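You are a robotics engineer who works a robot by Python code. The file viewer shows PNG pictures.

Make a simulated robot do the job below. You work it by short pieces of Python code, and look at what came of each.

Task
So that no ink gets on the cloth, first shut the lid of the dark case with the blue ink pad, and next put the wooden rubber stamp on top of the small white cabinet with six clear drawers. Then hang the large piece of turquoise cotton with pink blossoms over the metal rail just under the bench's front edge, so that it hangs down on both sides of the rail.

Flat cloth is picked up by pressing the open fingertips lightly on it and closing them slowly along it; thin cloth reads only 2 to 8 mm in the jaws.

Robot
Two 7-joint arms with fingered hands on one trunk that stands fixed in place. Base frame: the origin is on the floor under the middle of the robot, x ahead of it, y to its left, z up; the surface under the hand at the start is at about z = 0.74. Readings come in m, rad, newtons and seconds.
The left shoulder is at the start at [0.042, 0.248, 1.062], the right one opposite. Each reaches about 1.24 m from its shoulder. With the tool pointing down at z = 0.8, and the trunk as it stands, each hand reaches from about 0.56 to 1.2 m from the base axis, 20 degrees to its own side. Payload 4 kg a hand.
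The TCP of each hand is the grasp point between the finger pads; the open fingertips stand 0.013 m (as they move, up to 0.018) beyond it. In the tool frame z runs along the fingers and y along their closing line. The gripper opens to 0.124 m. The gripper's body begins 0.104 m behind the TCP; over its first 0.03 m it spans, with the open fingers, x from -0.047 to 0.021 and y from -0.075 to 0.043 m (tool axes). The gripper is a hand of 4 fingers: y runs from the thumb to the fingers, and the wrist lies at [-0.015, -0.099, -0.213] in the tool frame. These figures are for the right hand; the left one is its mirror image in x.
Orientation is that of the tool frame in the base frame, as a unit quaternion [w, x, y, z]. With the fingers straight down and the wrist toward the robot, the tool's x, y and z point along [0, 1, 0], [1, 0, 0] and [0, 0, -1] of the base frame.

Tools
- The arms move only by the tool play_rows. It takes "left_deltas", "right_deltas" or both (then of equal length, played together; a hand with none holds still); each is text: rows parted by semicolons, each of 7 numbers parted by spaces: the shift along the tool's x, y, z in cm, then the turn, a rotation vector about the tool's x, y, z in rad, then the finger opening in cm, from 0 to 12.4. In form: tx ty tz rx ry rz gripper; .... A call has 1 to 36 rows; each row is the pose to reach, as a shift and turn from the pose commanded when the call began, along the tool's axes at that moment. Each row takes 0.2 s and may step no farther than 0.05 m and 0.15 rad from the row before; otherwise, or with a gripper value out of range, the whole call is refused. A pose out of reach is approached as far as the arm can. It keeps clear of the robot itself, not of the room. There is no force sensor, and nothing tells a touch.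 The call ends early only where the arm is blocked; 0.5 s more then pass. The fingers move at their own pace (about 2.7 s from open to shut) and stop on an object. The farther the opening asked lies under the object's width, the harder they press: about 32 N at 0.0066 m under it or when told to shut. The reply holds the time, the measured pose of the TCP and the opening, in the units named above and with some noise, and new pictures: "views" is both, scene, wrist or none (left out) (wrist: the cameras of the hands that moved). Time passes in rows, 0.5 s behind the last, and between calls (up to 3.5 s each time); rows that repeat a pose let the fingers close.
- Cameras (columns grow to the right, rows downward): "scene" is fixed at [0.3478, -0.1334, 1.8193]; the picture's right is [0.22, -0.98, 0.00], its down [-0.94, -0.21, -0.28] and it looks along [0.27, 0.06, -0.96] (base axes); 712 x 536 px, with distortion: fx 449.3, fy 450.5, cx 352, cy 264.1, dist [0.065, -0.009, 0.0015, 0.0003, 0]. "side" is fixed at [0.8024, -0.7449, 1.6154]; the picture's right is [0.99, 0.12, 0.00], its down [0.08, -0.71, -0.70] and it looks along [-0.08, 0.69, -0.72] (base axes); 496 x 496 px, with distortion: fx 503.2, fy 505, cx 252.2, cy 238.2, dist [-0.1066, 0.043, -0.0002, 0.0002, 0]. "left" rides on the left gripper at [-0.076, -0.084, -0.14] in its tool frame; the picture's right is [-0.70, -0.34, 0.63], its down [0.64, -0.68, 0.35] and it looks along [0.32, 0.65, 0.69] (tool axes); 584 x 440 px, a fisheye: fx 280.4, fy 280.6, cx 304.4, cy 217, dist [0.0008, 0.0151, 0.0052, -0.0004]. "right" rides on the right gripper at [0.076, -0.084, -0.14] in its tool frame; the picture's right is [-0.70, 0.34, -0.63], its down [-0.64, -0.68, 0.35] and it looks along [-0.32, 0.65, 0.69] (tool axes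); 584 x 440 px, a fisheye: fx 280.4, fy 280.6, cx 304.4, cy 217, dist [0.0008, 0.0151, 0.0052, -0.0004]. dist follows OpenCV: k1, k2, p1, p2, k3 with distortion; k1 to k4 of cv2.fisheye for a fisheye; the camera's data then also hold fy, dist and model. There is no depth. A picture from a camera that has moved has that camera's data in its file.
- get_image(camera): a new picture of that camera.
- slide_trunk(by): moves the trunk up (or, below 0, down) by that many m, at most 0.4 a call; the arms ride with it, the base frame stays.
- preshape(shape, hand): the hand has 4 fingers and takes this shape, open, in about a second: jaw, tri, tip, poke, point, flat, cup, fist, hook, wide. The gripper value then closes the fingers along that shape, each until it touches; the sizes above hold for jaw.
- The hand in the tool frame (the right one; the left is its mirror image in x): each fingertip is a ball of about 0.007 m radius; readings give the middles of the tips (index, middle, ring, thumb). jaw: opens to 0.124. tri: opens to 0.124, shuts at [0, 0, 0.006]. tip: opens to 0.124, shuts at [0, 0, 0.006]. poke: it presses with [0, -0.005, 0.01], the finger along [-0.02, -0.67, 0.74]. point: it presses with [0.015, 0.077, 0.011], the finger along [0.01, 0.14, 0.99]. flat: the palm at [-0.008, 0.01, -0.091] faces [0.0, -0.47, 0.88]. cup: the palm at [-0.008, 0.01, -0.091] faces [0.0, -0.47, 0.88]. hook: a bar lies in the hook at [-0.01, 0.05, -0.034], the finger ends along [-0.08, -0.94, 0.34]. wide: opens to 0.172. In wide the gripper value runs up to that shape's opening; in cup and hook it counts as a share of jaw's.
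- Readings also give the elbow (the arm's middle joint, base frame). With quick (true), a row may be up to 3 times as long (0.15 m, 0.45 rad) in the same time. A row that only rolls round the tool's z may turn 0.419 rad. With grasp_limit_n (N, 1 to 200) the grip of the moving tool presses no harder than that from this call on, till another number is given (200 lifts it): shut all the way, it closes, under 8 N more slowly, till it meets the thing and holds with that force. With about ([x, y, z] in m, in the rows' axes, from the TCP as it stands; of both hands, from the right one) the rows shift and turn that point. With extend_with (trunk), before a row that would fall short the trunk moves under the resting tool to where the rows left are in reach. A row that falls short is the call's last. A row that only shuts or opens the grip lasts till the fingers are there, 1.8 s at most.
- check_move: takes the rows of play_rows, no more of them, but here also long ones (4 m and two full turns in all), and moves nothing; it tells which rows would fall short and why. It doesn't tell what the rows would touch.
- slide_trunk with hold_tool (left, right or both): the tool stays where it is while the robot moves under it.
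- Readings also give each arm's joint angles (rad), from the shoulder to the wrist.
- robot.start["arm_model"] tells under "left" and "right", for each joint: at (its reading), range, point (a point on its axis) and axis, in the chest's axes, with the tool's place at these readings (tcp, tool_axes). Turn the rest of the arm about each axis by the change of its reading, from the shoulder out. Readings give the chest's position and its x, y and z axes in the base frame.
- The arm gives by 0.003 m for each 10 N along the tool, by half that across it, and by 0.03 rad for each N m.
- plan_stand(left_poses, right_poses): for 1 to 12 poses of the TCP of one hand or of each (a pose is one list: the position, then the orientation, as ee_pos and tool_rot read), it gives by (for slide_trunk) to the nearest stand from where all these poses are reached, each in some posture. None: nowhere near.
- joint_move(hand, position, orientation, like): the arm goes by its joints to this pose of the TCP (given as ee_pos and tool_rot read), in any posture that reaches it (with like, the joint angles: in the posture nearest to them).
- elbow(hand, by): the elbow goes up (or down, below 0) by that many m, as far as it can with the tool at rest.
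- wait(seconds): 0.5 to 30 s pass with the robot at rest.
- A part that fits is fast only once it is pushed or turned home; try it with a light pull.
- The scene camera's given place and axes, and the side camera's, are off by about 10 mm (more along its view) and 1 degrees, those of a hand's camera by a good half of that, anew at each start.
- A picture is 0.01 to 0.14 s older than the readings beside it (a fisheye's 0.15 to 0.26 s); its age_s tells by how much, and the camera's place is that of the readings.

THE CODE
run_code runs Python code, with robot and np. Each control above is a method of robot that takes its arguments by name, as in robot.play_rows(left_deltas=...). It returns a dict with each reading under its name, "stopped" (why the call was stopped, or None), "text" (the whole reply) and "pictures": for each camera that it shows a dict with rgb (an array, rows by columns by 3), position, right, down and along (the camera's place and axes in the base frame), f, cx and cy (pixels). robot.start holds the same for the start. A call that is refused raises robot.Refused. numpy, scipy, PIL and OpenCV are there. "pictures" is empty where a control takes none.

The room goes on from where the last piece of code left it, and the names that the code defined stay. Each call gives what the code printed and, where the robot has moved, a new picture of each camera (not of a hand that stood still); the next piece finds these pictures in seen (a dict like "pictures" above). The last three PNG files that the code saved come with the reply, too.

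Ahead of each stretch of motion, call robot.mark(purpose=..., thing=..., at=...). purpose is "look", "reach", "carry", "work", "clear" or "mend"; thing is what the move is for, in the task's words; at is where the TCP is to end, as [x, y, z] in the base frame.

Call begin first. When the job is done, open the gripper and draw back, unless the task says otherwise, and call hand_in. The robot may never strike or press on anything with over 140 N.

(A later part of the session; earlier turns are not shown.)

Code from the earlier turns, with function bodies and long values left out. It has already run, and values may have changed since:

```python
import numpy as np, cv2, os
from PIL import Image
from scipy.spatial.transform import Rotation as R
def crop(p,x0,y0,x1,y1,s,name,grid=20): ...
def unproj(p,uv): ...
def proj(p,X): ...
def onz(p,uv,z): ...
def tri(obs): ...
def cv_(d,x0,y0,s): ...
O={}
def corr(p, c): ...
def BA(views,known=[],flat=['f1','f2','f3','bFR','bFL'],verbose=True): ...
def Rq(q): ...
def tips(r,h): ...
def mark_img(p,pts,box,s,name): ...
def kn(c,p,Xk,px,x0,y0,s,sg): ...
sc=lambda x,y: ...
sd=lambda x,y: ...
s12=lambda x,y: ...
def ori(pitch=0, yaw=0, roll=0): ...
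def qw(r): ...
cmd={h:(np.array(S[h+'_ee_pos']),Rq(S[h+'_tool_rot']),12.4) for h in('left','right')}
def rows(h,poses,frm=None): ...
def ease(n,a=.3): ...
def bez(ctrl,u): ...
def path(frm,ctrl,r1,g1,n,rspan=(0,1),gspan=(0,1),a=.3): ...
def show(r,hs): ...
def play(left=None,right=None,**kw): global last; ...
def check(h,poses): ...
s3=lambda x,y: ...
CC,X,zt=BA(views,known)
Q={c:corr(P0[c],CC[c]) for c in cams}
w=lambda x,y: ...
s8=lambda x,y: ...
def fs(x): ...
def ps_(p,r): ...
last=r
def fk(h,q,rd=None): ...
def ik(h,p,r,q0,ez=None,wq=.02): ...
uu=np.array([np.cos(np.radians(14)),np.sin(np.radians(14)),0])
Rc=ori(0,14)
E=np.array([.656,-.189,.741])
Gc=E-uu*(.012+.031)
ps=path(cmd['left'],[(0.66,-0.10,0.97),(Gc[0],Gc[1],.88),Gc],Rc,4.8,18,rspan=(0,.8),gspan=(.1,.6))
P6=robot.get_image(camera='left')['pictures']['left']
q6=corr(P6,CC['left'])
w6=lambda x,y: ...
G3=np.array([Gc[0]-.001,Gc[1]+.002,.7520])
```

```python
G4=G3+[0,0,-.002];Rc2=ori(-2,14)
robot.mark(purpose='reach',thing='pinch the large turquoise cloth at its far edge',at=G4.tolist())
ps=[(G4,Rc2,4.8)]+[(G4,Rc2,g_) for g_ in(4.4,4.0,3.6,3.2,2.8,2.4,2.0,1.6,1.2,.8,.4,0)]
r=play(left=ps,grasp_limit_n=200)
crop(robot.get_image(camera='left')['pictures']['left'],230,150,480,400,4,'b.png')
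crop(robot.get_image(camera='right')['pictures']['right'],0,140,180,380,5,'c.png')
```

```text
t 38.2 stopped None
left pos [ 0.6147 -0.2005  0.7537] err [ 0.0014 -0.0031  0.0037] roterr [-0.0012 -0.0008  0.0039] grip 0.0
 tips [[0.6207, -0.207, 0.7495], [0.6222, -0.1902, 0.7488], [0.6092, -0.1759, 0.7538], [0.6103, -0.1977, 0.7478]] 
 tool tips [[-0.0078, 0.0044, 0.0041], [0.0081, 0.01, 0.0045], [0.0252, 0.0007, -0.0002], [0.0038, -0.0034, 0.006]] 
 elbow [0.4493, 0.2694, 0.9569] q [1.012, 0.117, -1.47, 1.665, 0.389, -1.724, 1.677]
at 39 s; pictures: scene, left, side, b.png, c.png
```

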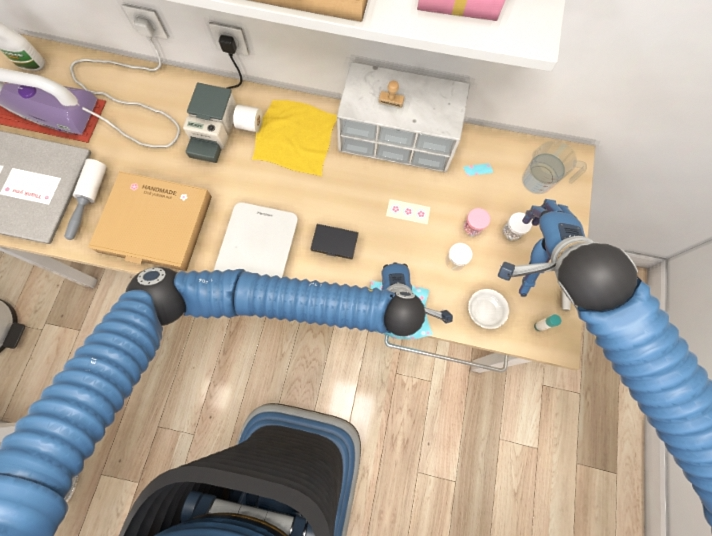

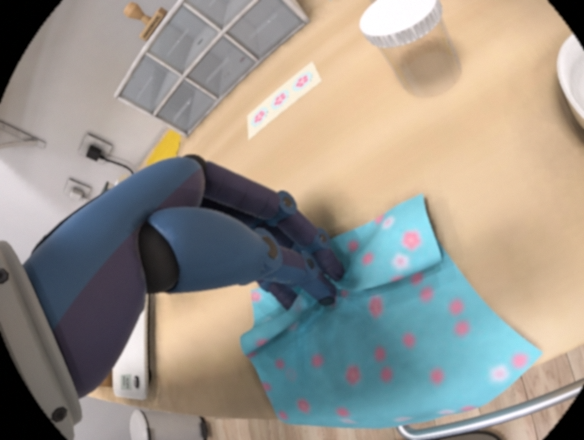

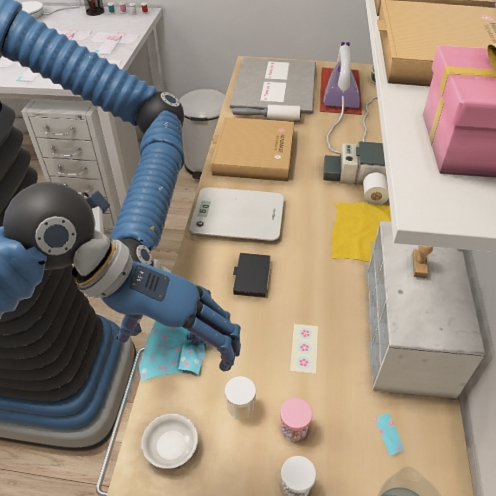

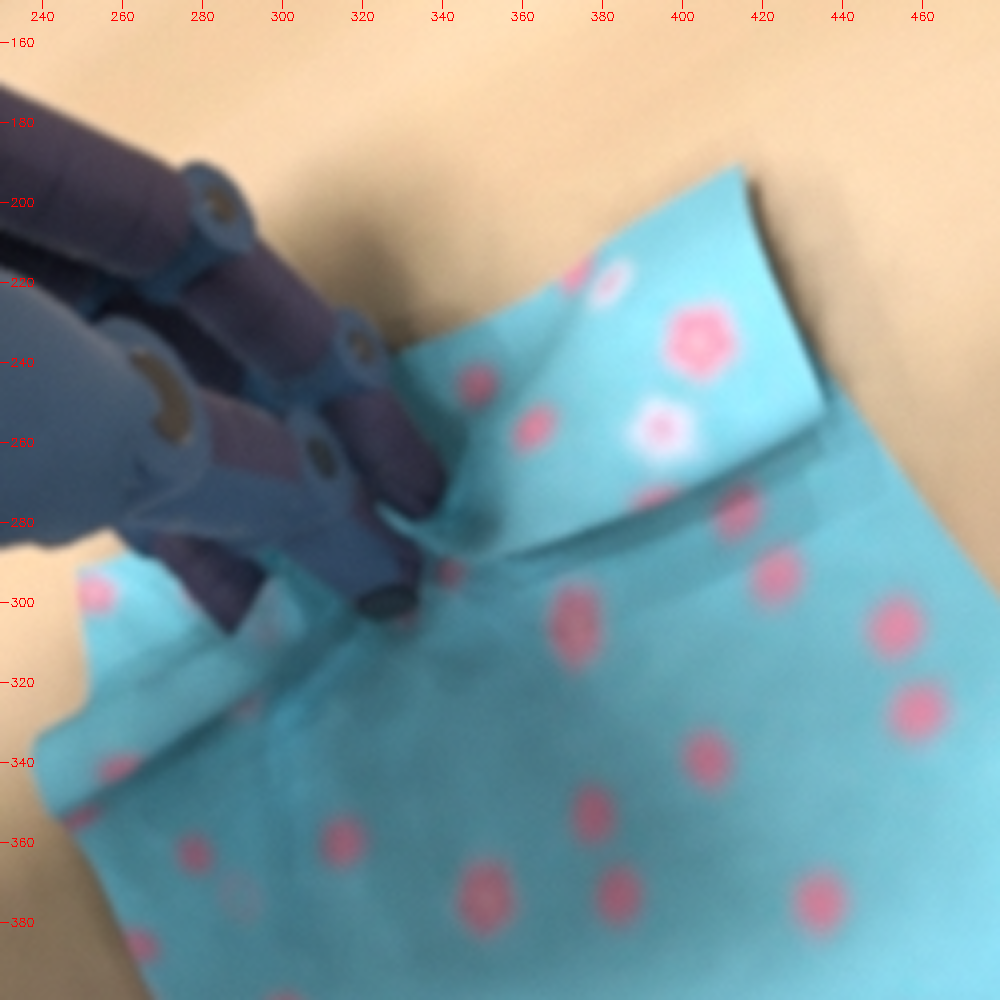

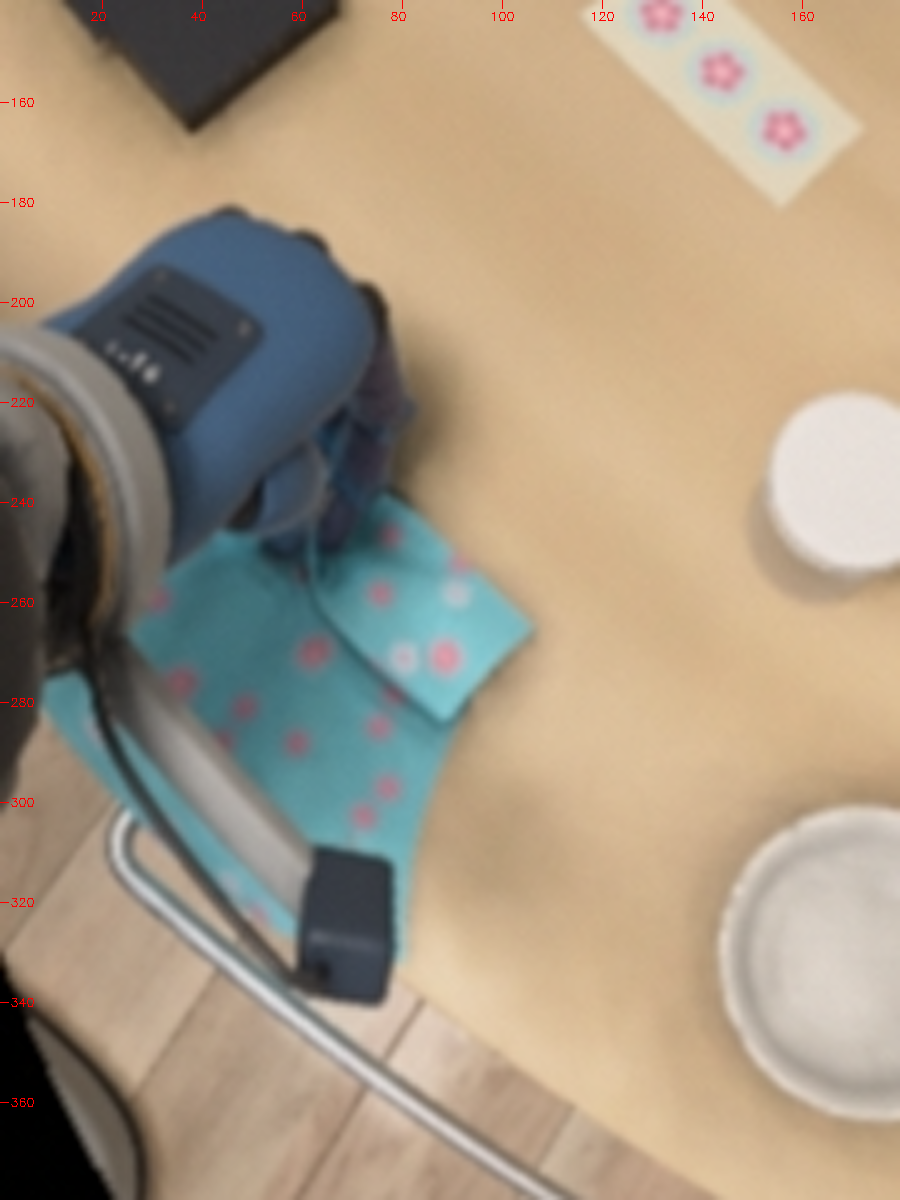

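```python
print('rail left',tri([(corr(robot.get_image(camera='right')['pictures']['right'],CC['right']),(122/5-.5,140+865/5-.5)),(Q['scene'],(388,345)),(corr(seen['left'],CC['left']),(407,435))]))
Hc=np.array([.522,-.342,.882])
ps=path(cmd['left'],[(0.605,-0.20,0.86),(0.53,-0.235,0.895),Hc],ori(0,0),0,18,rspan=(.15,.9))
check('left',ps)
robot.mark(purpose='carry',thing='large turquoise cloth to the metal rail',at=Hc.tolist())
r=play(left=ps)
def look3():
    L=robot.get_image(camera='left')['pictures']['left'];Rr=robot.get_image(camera='right')['pictures']['right'];Sd=robot.get_image(camera='side')['pictures']['side'];Sc=robot.get_image(camera='scene')['pictures']['scene']
    crop(L,200,140,584,440,3,'a.png');crop(Sd,40,290,240,496,5,'b.png',10)
    crop(Rr,0,240,220,440,4,'c1.png',20);crop(Sc,380,270,540,415,5.5,'c2.png',20)
    a=np.array(Image.open('c1.png'));b=np.array(Image.open('c2.png'));h=min(len(a),len(b));os.remove('c1.png');os.remove('c2.png')
    Image.fromarray(np.concatenate([a[:h],b[:h]],1)).save('c.png')
    return dict(left=L,right=Rr,side=Sd,scene=Sc)
V=look3()
```

```text
rail left (array([ 0.4958, -0.2058,  0.6876]), [array([-0.1,  0.1]), array([-0.4, -0.7]), array([2.2, 1.3])])
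every row is in reach
left fingertips at the last pose, as now bent (base frame): [[0.526, -0.355, 0.876], [0.532, -0.339, 0.875], [0.523, -0.32, 0.88], [0.52, -0.343, 0.874]]
t 43.1 stopped None
left pos [ 0.524  -0.3456  0.8822] err [ 0.002  -0.0036  0.0002] roterr [-0.0028  0.0028 -0.    ] grip 0.0
 tips [[0.5196, -0.3521, 0.8807], [0.5192, -0.3351, 0.8814], [0.524, -0.3204, 0.8821], [0.5449, -0.3443, 0.8808]] 
 tool tips [[-0.0065, -0.0044, 0.0015], [0.0105, -0.0048, 0.0008], [0.0252, 0.0, 0.0], [0.0013, 0.0209, 0.0013]] 
 elbow [0.4931, 0.1489, 1.0576] q [1.227, -0.12, -1.543, 1.698, 0.571, -1.791, 1.682]
at 44 s; pictures: scene, left, side, a.png, b.png, c.png
```

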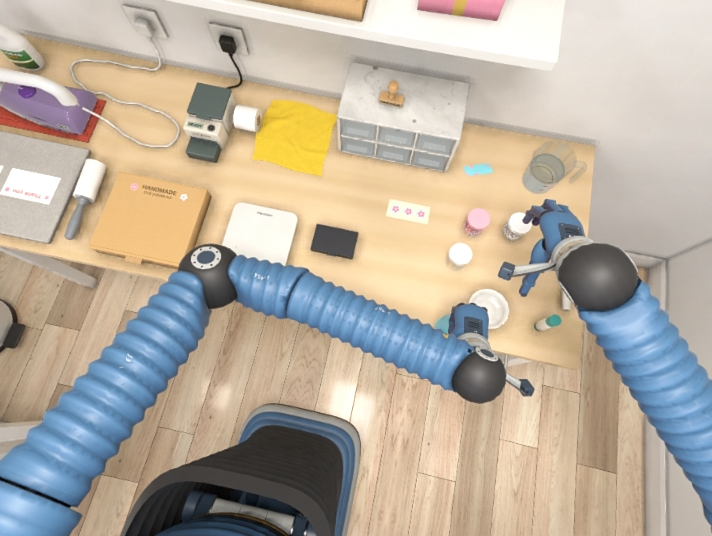

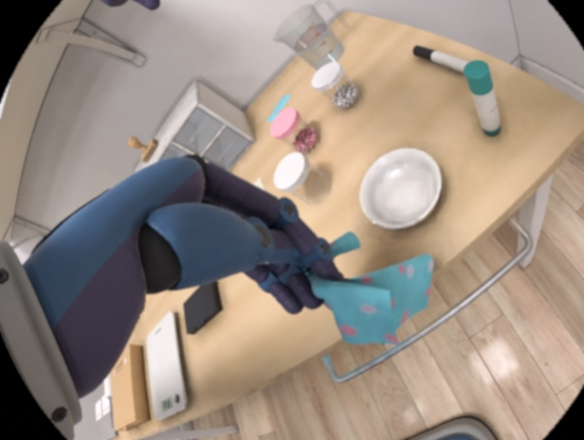

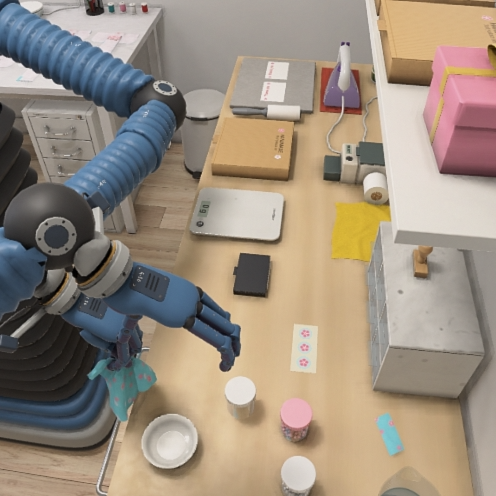

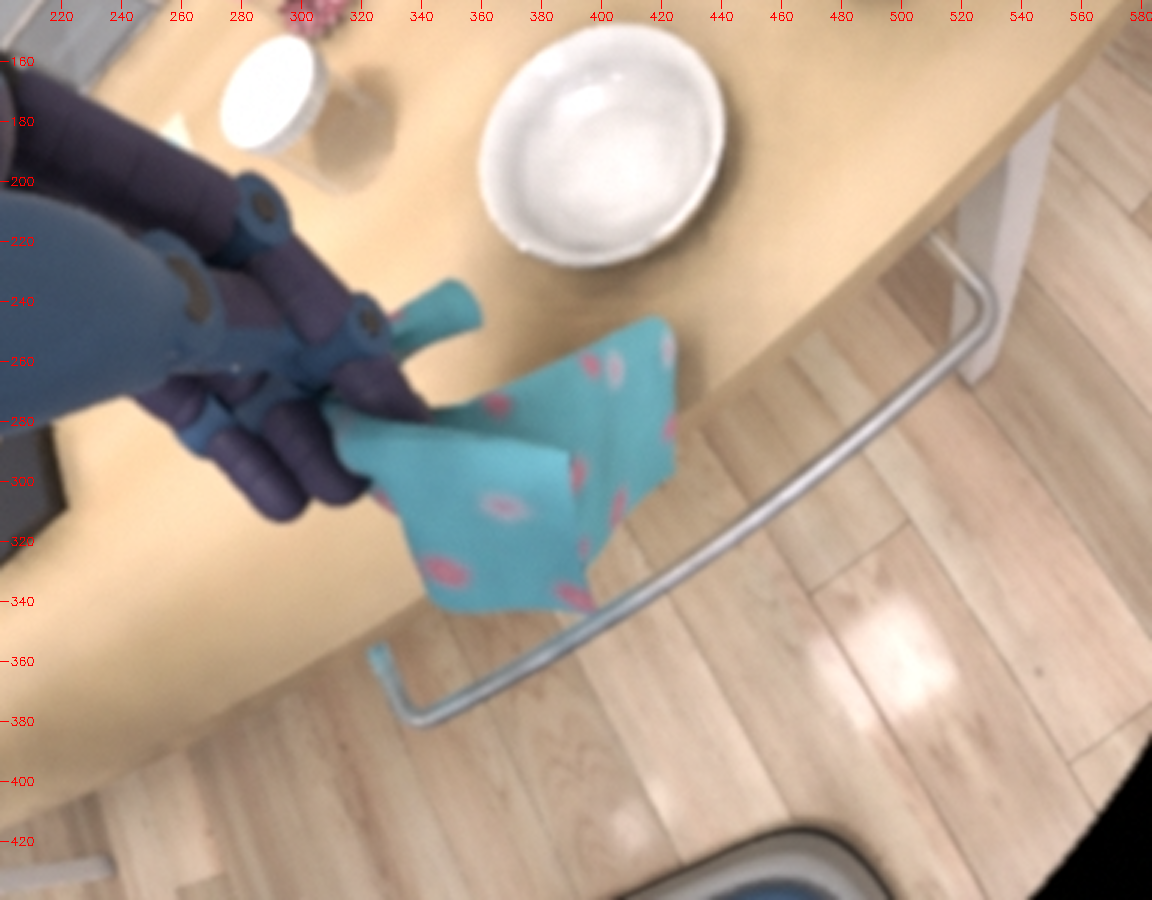

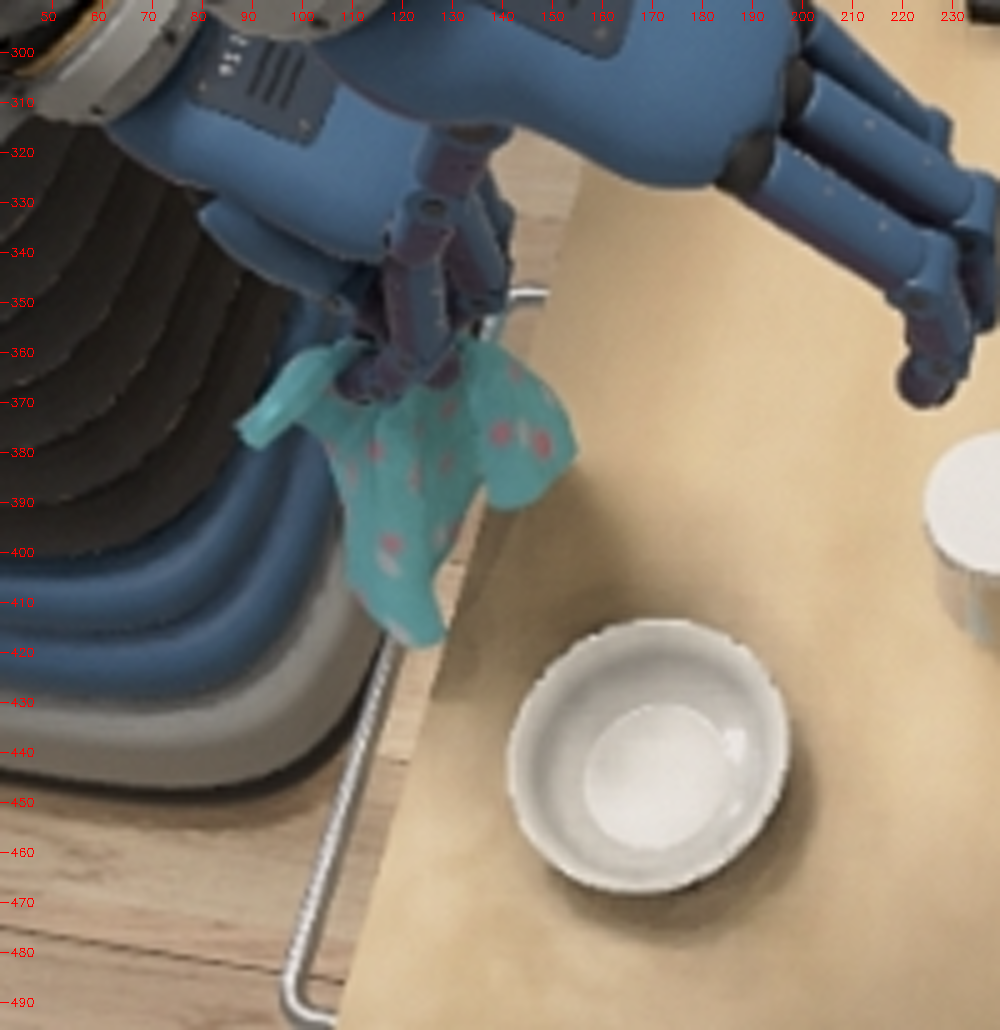

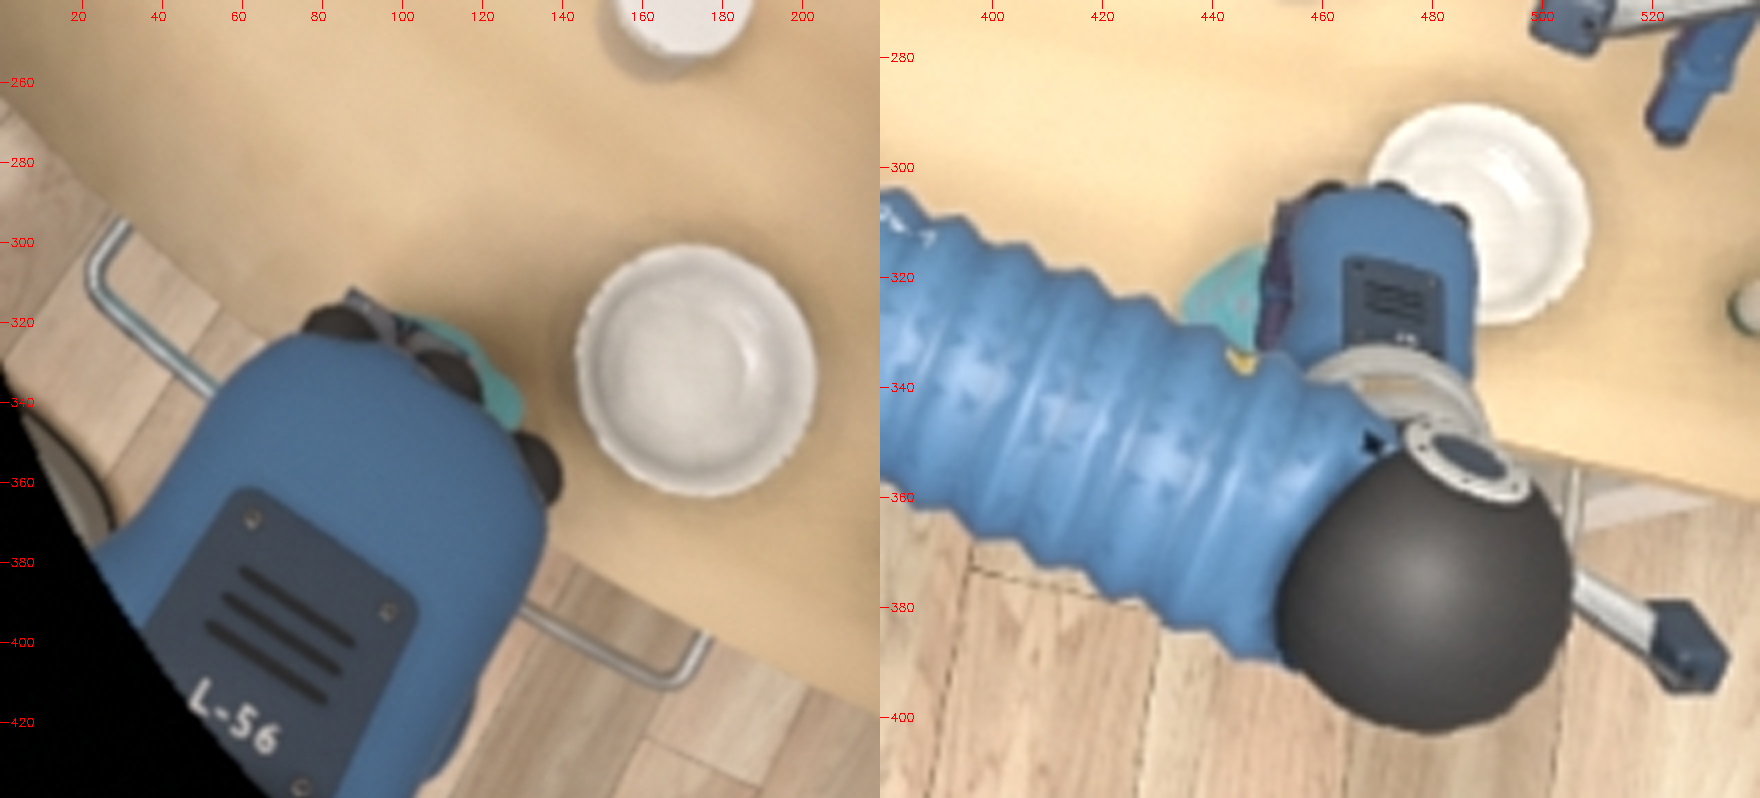

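```python
qL=corr(V['left'],CC['left']);qS=corr(V['side'],CC['side']);qC=corr(V['scene'],CC['scene']);qR=corr(V['right'],CC['right'])
l3=lambda x,y:(200+x/3-.5,140+y/3-.5);s5=lambda x,y:(40+x/5-.5,290+y/5-.5)
for n,a,b in[('wing corner',(570,452),(238,428)),('wing corner b',(570,452),(255,447)),('wing 2',(595,608),(238,428)),('wing 3',(440,610),(238,428)),('low',(660,318),(440,640)),('pink',(592,364),(391,545)),('white',(614,370),(391,563)),('white2',(668,350),(400,635)),('pink hi',(497,403),(376,452)),('other wing',(482,322),(510,510)),('other wing2',(455,282),(578,455))]:
    print(n,tri([(qL,l3(*a)),(qS,s5(*b))]))
print('rail ends',tri([(qL,l3(420,718)),(qR,(93/4-.5,240+283/4-.5))]),tri([(qL,l3(988,315)),(qR,(677/4-.5,240+680/4-.5)),(qS,s5(291,1005))]))
crop(V['left'],290,215,450,365,7,'a.png',10);crop(V['side'],75,335,175,435,11,'b.png',10)
```

```text
wing corner (array([ 0.4918, -0.3823,  0.889 ]), [array([-4.3,  1.2]), array([-0.6,  1.3])])
wing corner b (array([ 0.4951, -0.3809,  0.8779]), [array([-1. ,  0.3]), array([-0.2,  0.3])])
wing 2 (array([ 0.4739, -0.3599,  0.8466]), [array([-1.2,  0.4]), array([-0.2,  0.5])])
wing 3 (array([ 0.4831, -0.3586,  0.876 ]), [array([ 21.6, -11.7]), array([ 1.1, -8.3])])
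low (array([ 0.5445, -0.399 ,  0.7856]), [array([-2. ,  0.4]), array([-0.6,  0.9])])
pink (array([ 0.5302, -0.3825,  0.8223]), [array([-0.7,  0.2]), array([-0.2,  0.3])])
white (array([ 0.529 , -0.3847,  0.813 ]), [array([-0.7,  0.2]), array([-0.2,  0.3])])
white2 (array([ 0.5323, -0.3982,  0.7894]), [array([ 0.9, -0.2]), array([ 0.3, -0.4])])
pink hi (array([ 0.525 , -0.364 ,  0.8505]), [array([-1.5,  0.5]), array([-0.2,  0.6])])
other wing (array([ 0.5649, -0.361 ,  0.8152]), [array([-0.8,  0.3]), array([-0.2,  0.4])])
other wing2 (array([ 0.5833, -0.3511,  0.8198]), [array([-12. ,   3.8]), array([-2.4,  6.3])])
rail ends (array([ 0.4969, -0.1998,  0.673 ]), [array([-0.3,  1.1]), array([ 0.9, -0.2])]) (array([ 0.4995, -0.4959,  0.6822]), [array([-1. , -1.2]), array([-0.9,  1.1]), array([0.4, 0.5])])
at 44 s; pictures: a.png, b.png
```

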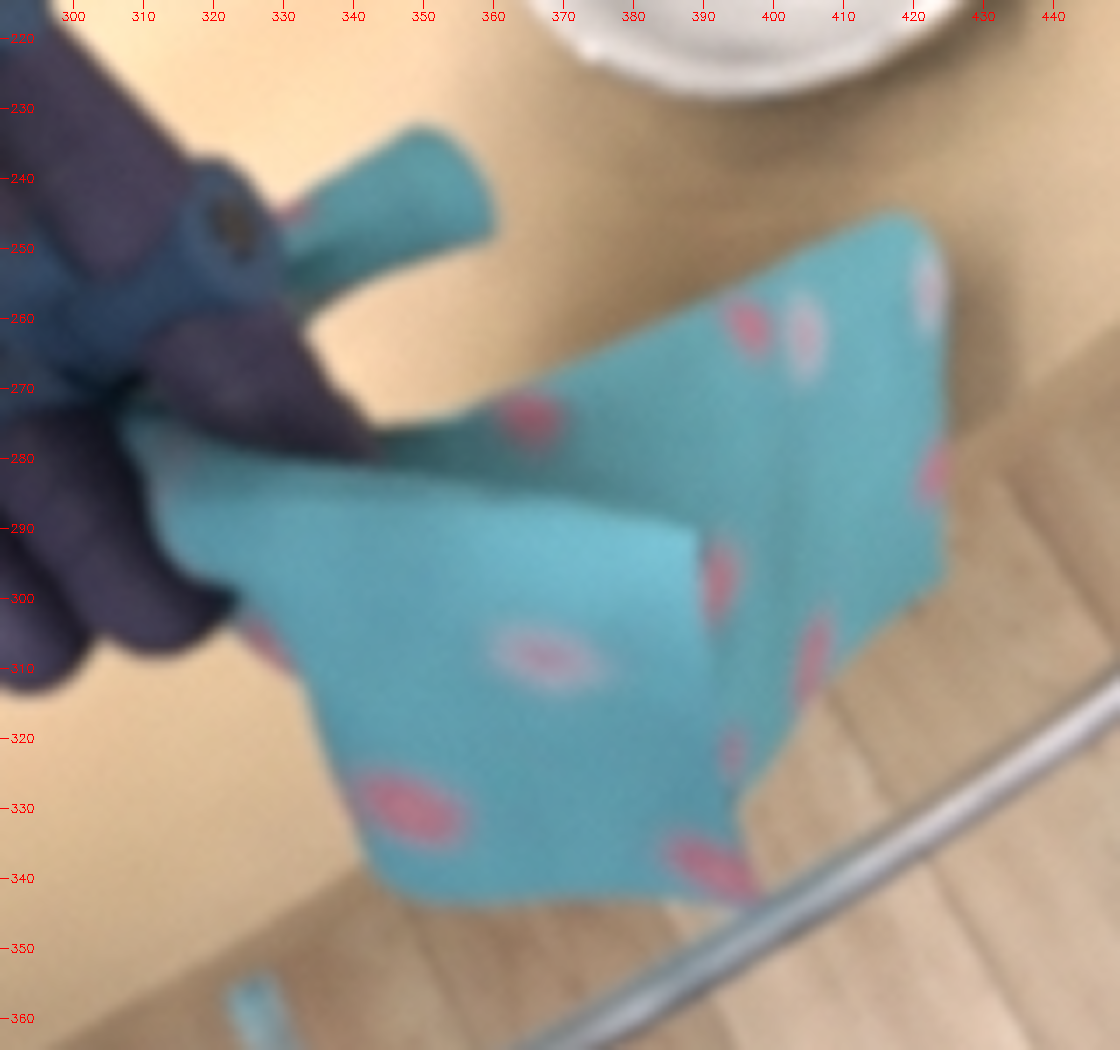

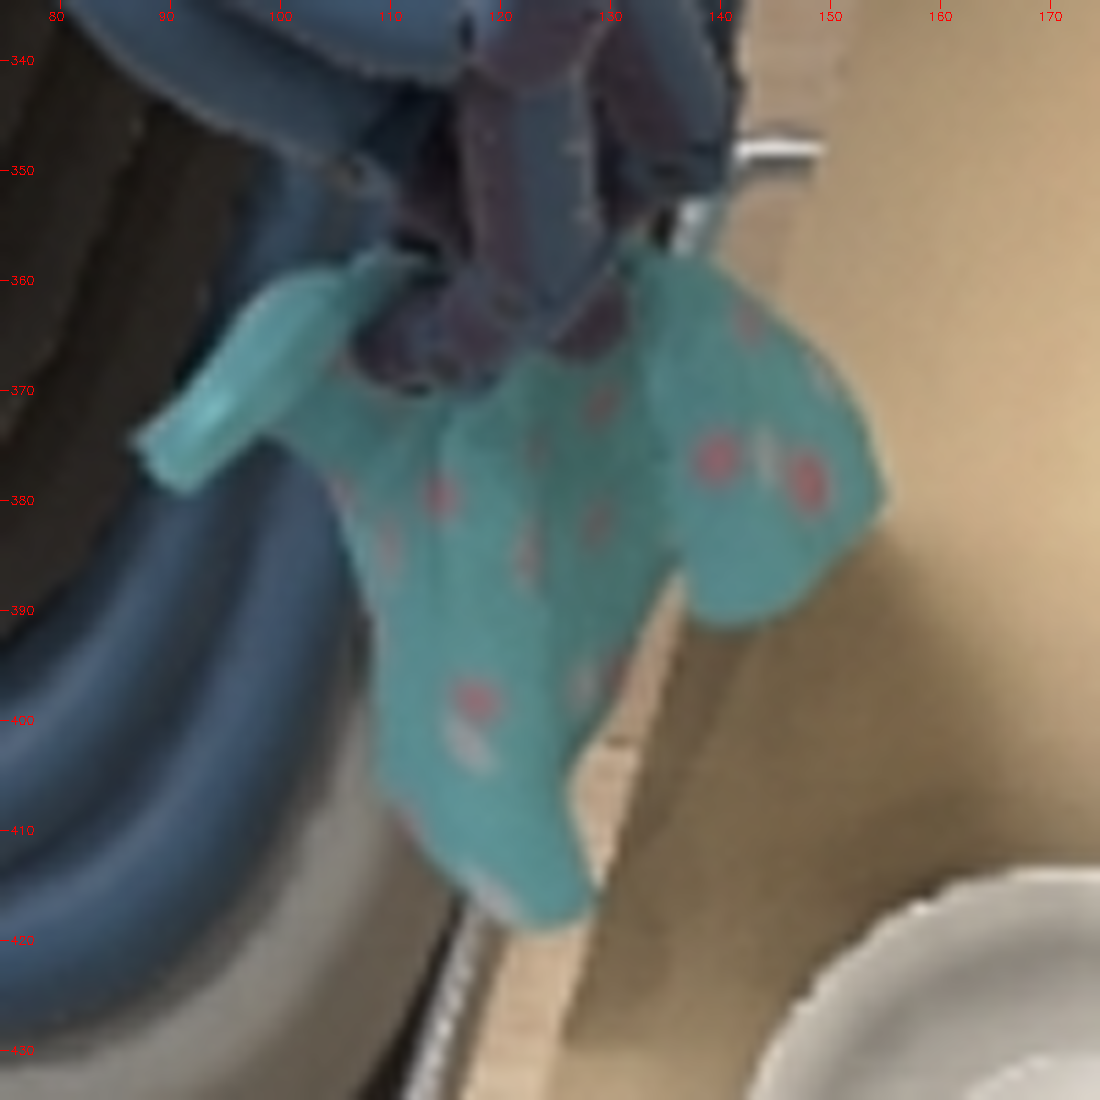

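```python
def masks(p,hand=False):
    hsv=cv2.cvtColor(np.ascontiguousarray(p['rgb']),cv2.COLOR_RGB2HSV).astype(int);Hh,Ss,Vv=hsv[...,0],hsv[...,1],hsv[...,2]
    cl=((Hh>=78)&(Hh<=99)&(Ss>45)&(Vv>55)).astype(np.uint8)
    cl=cv2.morphologyEx(cl,cv2.MORPH_CLOSE,np.ones((7,7),np.uint8))
    free=((Hh>=5)&(Hh<=25)&(Ss>25)&(Vv>70)).astype(np.uint8)*(1-cl)
    free=cv2.morphologyEx(free,cv2.MORPH_OPEN,np.ones((2,2),np.uint8))
    return cl,free
def hull(V,zs,name='a.png',xr=(.42,.62),yr=(-.46,-.24),need=2):
    xs=np.arange(xr[1],xr[0],-.002);ys=np.arange(yr[1],yr[0],-.002);YY,XX=np.meshgrid(ys,xs);tiles=[]
    M={c:masks(V[c]) for c in V};Qs={c:corr(V[c],CC[c]) for c in V}
    for z in zs:
        Pp=np.stack([XX.ravel(),YY.ravel(),np.full(XX.size,z)],1);ok=np.ones(len(Pp),bool);cnt=np.zeros(len(Pp))
        for c in V:
            uv=np.round(proj(Qs[c],Pp)).astype(int);h,w=M[c][0].shape;ins=(uv[:,0]>=0)&(uv[:,0]<w)&(uv[:,1]>=0)&(uv[:,1]<h);u=np.clip(uv[:,0],0,w-1);v=np.clip(uv[:,1],0,h-1)
            ok&=~(ins&(M[c][1][v,u]>0));cnt+=ins&(M[c][0][v,u]>0)
        im=np.full((len(Pp),3),255,np.uint8);im[ok&(cnt==1)]=(215,215,215);im[ok&(cnt==2)]=(90,200,200);im[ok&(cnt>2)]=(0,110,130)
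        im=cv2.resize(im.reshape(XX.shape+(3,)),None,fx=3,fy=3,interpolation=cv2.INTER_NEAREST)
        for xx,col in((.532,(200,120,0)),(.496,(255,0,0))): cv2.line(im,(0,int((xr[1]-xx)*1500)),(999,int((xr[1]-xx)*1500)),col,1)
        for yy in np.arange(-.45,-.2,.05): cv2.putText(im,'%.2f'%yy,(int((yr[1]-yy)*1500)-20,im.shape[0]-4),0,.35,(0,0,0),1)
        cv2.putText(im,'z=%.3f'%z,(4,14),0,.5,(0,0,0),1);cv2.rectangle(im,(0,0),(im.shape[1]-1,im.shape[0]-1),(0,0,0),1);tiles.append(im)
    Image.fromarray(np.concatenate([np.concatenate(tiles[i:i+4],1) for i in range(0,len(tiles),4)],0)).save(name)
hull(V,np.arange(.745,.866,.015)[:8])
Image.fromarray(np.concatenate([np.where(masks(V[c])[0][...,None]>0,(255,0,0),np.where(masks(V[c])[1][...,None]>0,(0,0,0),V[c]['rgb'])).astype(np.uint8)[:440] for c in('left','side')],1)).save('b.png')
```

```text
at 44 s; pictures: a.png, b.png
```

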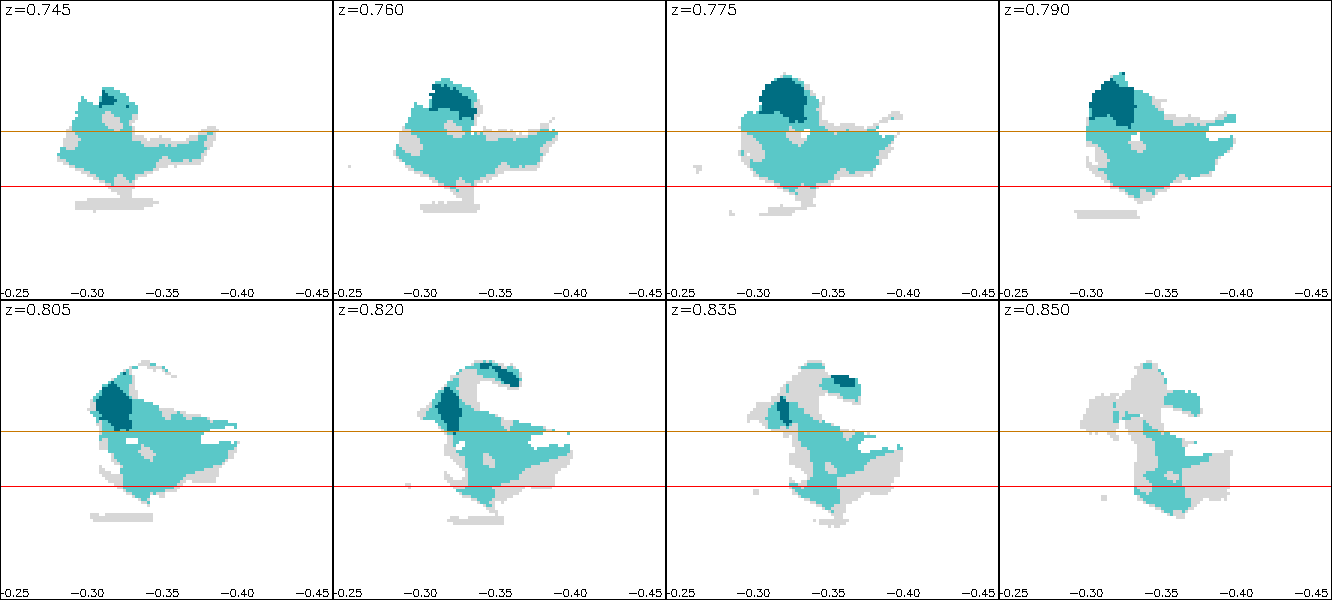

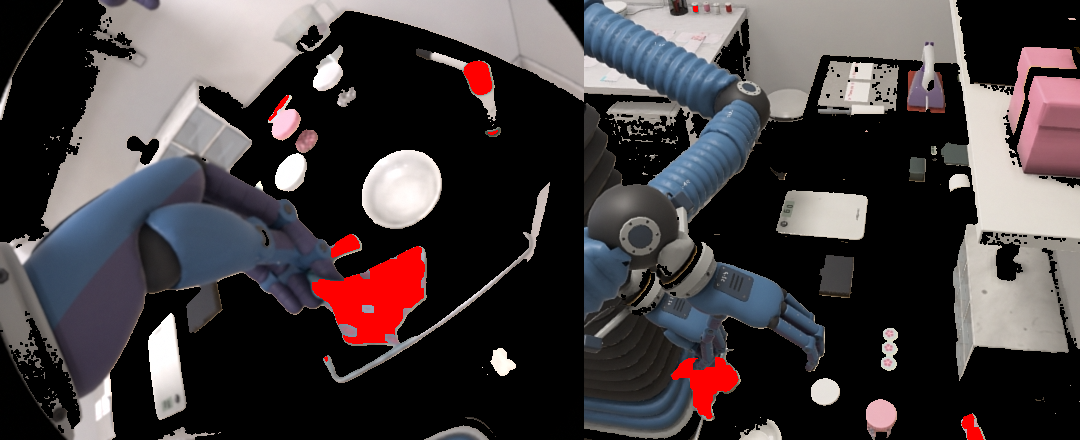

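```python
l7=lambda x,y:(290+x/7-.5,215+y/7-.5);s11=lambda x,y:(75+x/11-.5,335+y/11-.5)
for n,a,b in[('corner',(943,578),(378,783)),('edge pink',(935,478),(402,820)),('pink',(718,580),(392,547)),('pink2',(812,655),(392,547)),('wingA',(697,535),(183,490)),('wingB',(765,905),(135,445)),('wingC',(420,900),(300,275))]:
    print(n,tri([(qL,l7(*a)),(qS,s11(*b))]))
for yaw in(20,30,40,50,60):
  for pit in(0,):
    L=[((0.495,-.345,.87),ori(0,yaw*.7)),((0.495,-.345,.825),ori(0,yaw)),((0.515,-.345,.77),ori(pit,yaw)),((0.45,-.345,.70),ori(pit,yaw)),((0.44,-.345,.68),ori(pit,yaw)),((0.42,-.345,.78),ori(pit,yaw))]
    print(yaw,pit,robot.check_move(left_deltas=rows('left',[(p,r_,0) for p,r_ in L]))['text'].split('\n')[0])
```

```text
corner (array([ 0.5047, -0.3785,  0.7808]), [array([ 0.3, -0.1]), array([ 0.1, -0.1])])
edge pink (array([ 0.5132, -0.3862,  0.7879]), [array([ 1.3, -0.3]), array([ 0.4, -0.6])])
pink (array([ 0.5095, -0.3622,  0.8237]), [array([-4.3,  1.2]), array([-0.9,  1.8])])
pink2 (array([ 0.5026, -0.3589,  0.8079]), [array([-9.2,  2.1]), array([-2.2,  3.9])])
wingA (array([ 0.4955, -0.38  ,  0.8761]), [array([-0.9,  0.3]), array([-0.1,  0.3])])
wingB (array([ 0.4729, -0.3595,  0.8458]), [array([-1.5,  0.4]), array([-0.3,  0.5])])
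wingC (array([ 0.4904, -0.3291,  0.8484]), [array([-2.1,  0.9]), array([-0.2,  0.9])])
20 0 every row is in reach
30 0 every row is in reach
40 0 every row is in reach
50 0 every row is in reach
60 0 every row is in reach
at 46 s; pictures: scene, side
```

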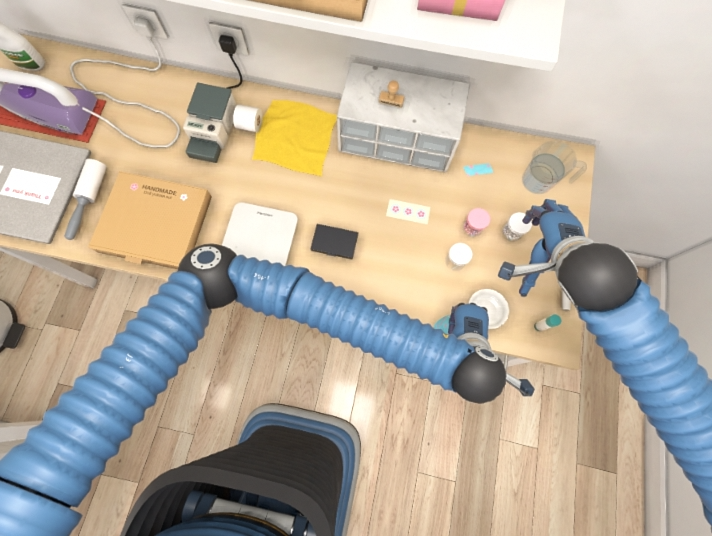

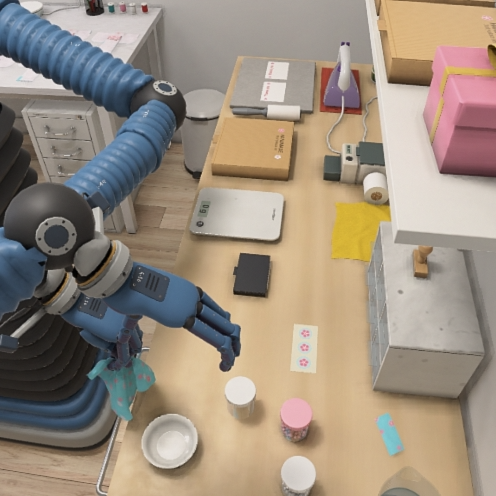

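```python
def ori2(tilt,yaw): return R.from_euler('y',-tilt,degrees=True)*ori(0,yaw)
H2=np.array([.566,-.305,.884])
ps=path(cmd['left'],[H2],ori2(0,-88),0,16,a=.25)
L=[((0.53,-.315,.83),ori2(10,-88)),((0.47,-.335,.77),ori2(25,-88)),((0.42,-.34,.72),ori2(35,-88)),((0.42,-.34,.67),ori2(35,-88)),((0.46,-.34,.70),ori2(35,-88)),((0.42,-.3,.82),ori2(35,-88))]
check('left',ps+[(p,r_,0) for p,r_ in L])
robot.mark(purpose='carry',thing='large turquoise cloth: square it to the rail',at=H2.tolist())
r=play(left=ps)
def look3():
    L=robot.get_image(camera='left')['pictures']['left'];Rr=robot.get_image(camera='right')['pictures']['right'];Sd=robot.get_image(camera='side')['pictures']['side'];Sc=robot.get_image(camera='scene')['pictures']['scene']
    crop(L,200,120,544,440,3,'a.png');crop(Sd,60,310,220,470,6,'b.png',10)
    crop(Rr,0,250,190,430,4.5,'c1.png',20);crop(Sc,380,275,525,410,6,'c2.png',20)
    a=np.array(Image.open('c1.png'));b=np.array(Image.open('c2.png'));h=min(len(a),len(b));os.remove('c1.png');os.remove('c2.png')
    Image.fromarray(np.concatenate([a[:h],b[:h]],1)).save('c.png')
    return dict(left=L,right=Rr,side=Sd,scene=Sc)
V=look3()
```

```text
every row is in reach
left fingertips at the last pose, as now bent (base frame): [[0.416, -0.298, 0.813], [0.431, -0.299, 0.824], [0.442, -0.302, 0.833], [0.423, -0.324, 0.819]]
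t 49.1 stopped None
left pos [ 0.5678 -0.3088  0.8835] err [ 0.0018 -0.0038 -0.0005] roterr [0.004  0.0001 0.0051] grip 0.0
 tips [[0.5609, -0.3013, 0.8832], [0.5774, -0.298, 0.8842], [0.593, -0.3078, 0.8835], [0.5702, -0.3402, 0.8855]] 
 tool tips [[-0.0066, -0.0078, 0.0003], [0.01, -0.0104, -0.0007], [0.0252, 0.0, 0.0], [0.0011, 0.0315, -0.0021]] 
 elbow [0.5215, 0.272, 1.12] q [1.358, 0.119, -1.585, 1.648, 1.335, -0.901, 0.002]
at 50 s; pictures: scene, left, side, a.png, b.png, c.png
```

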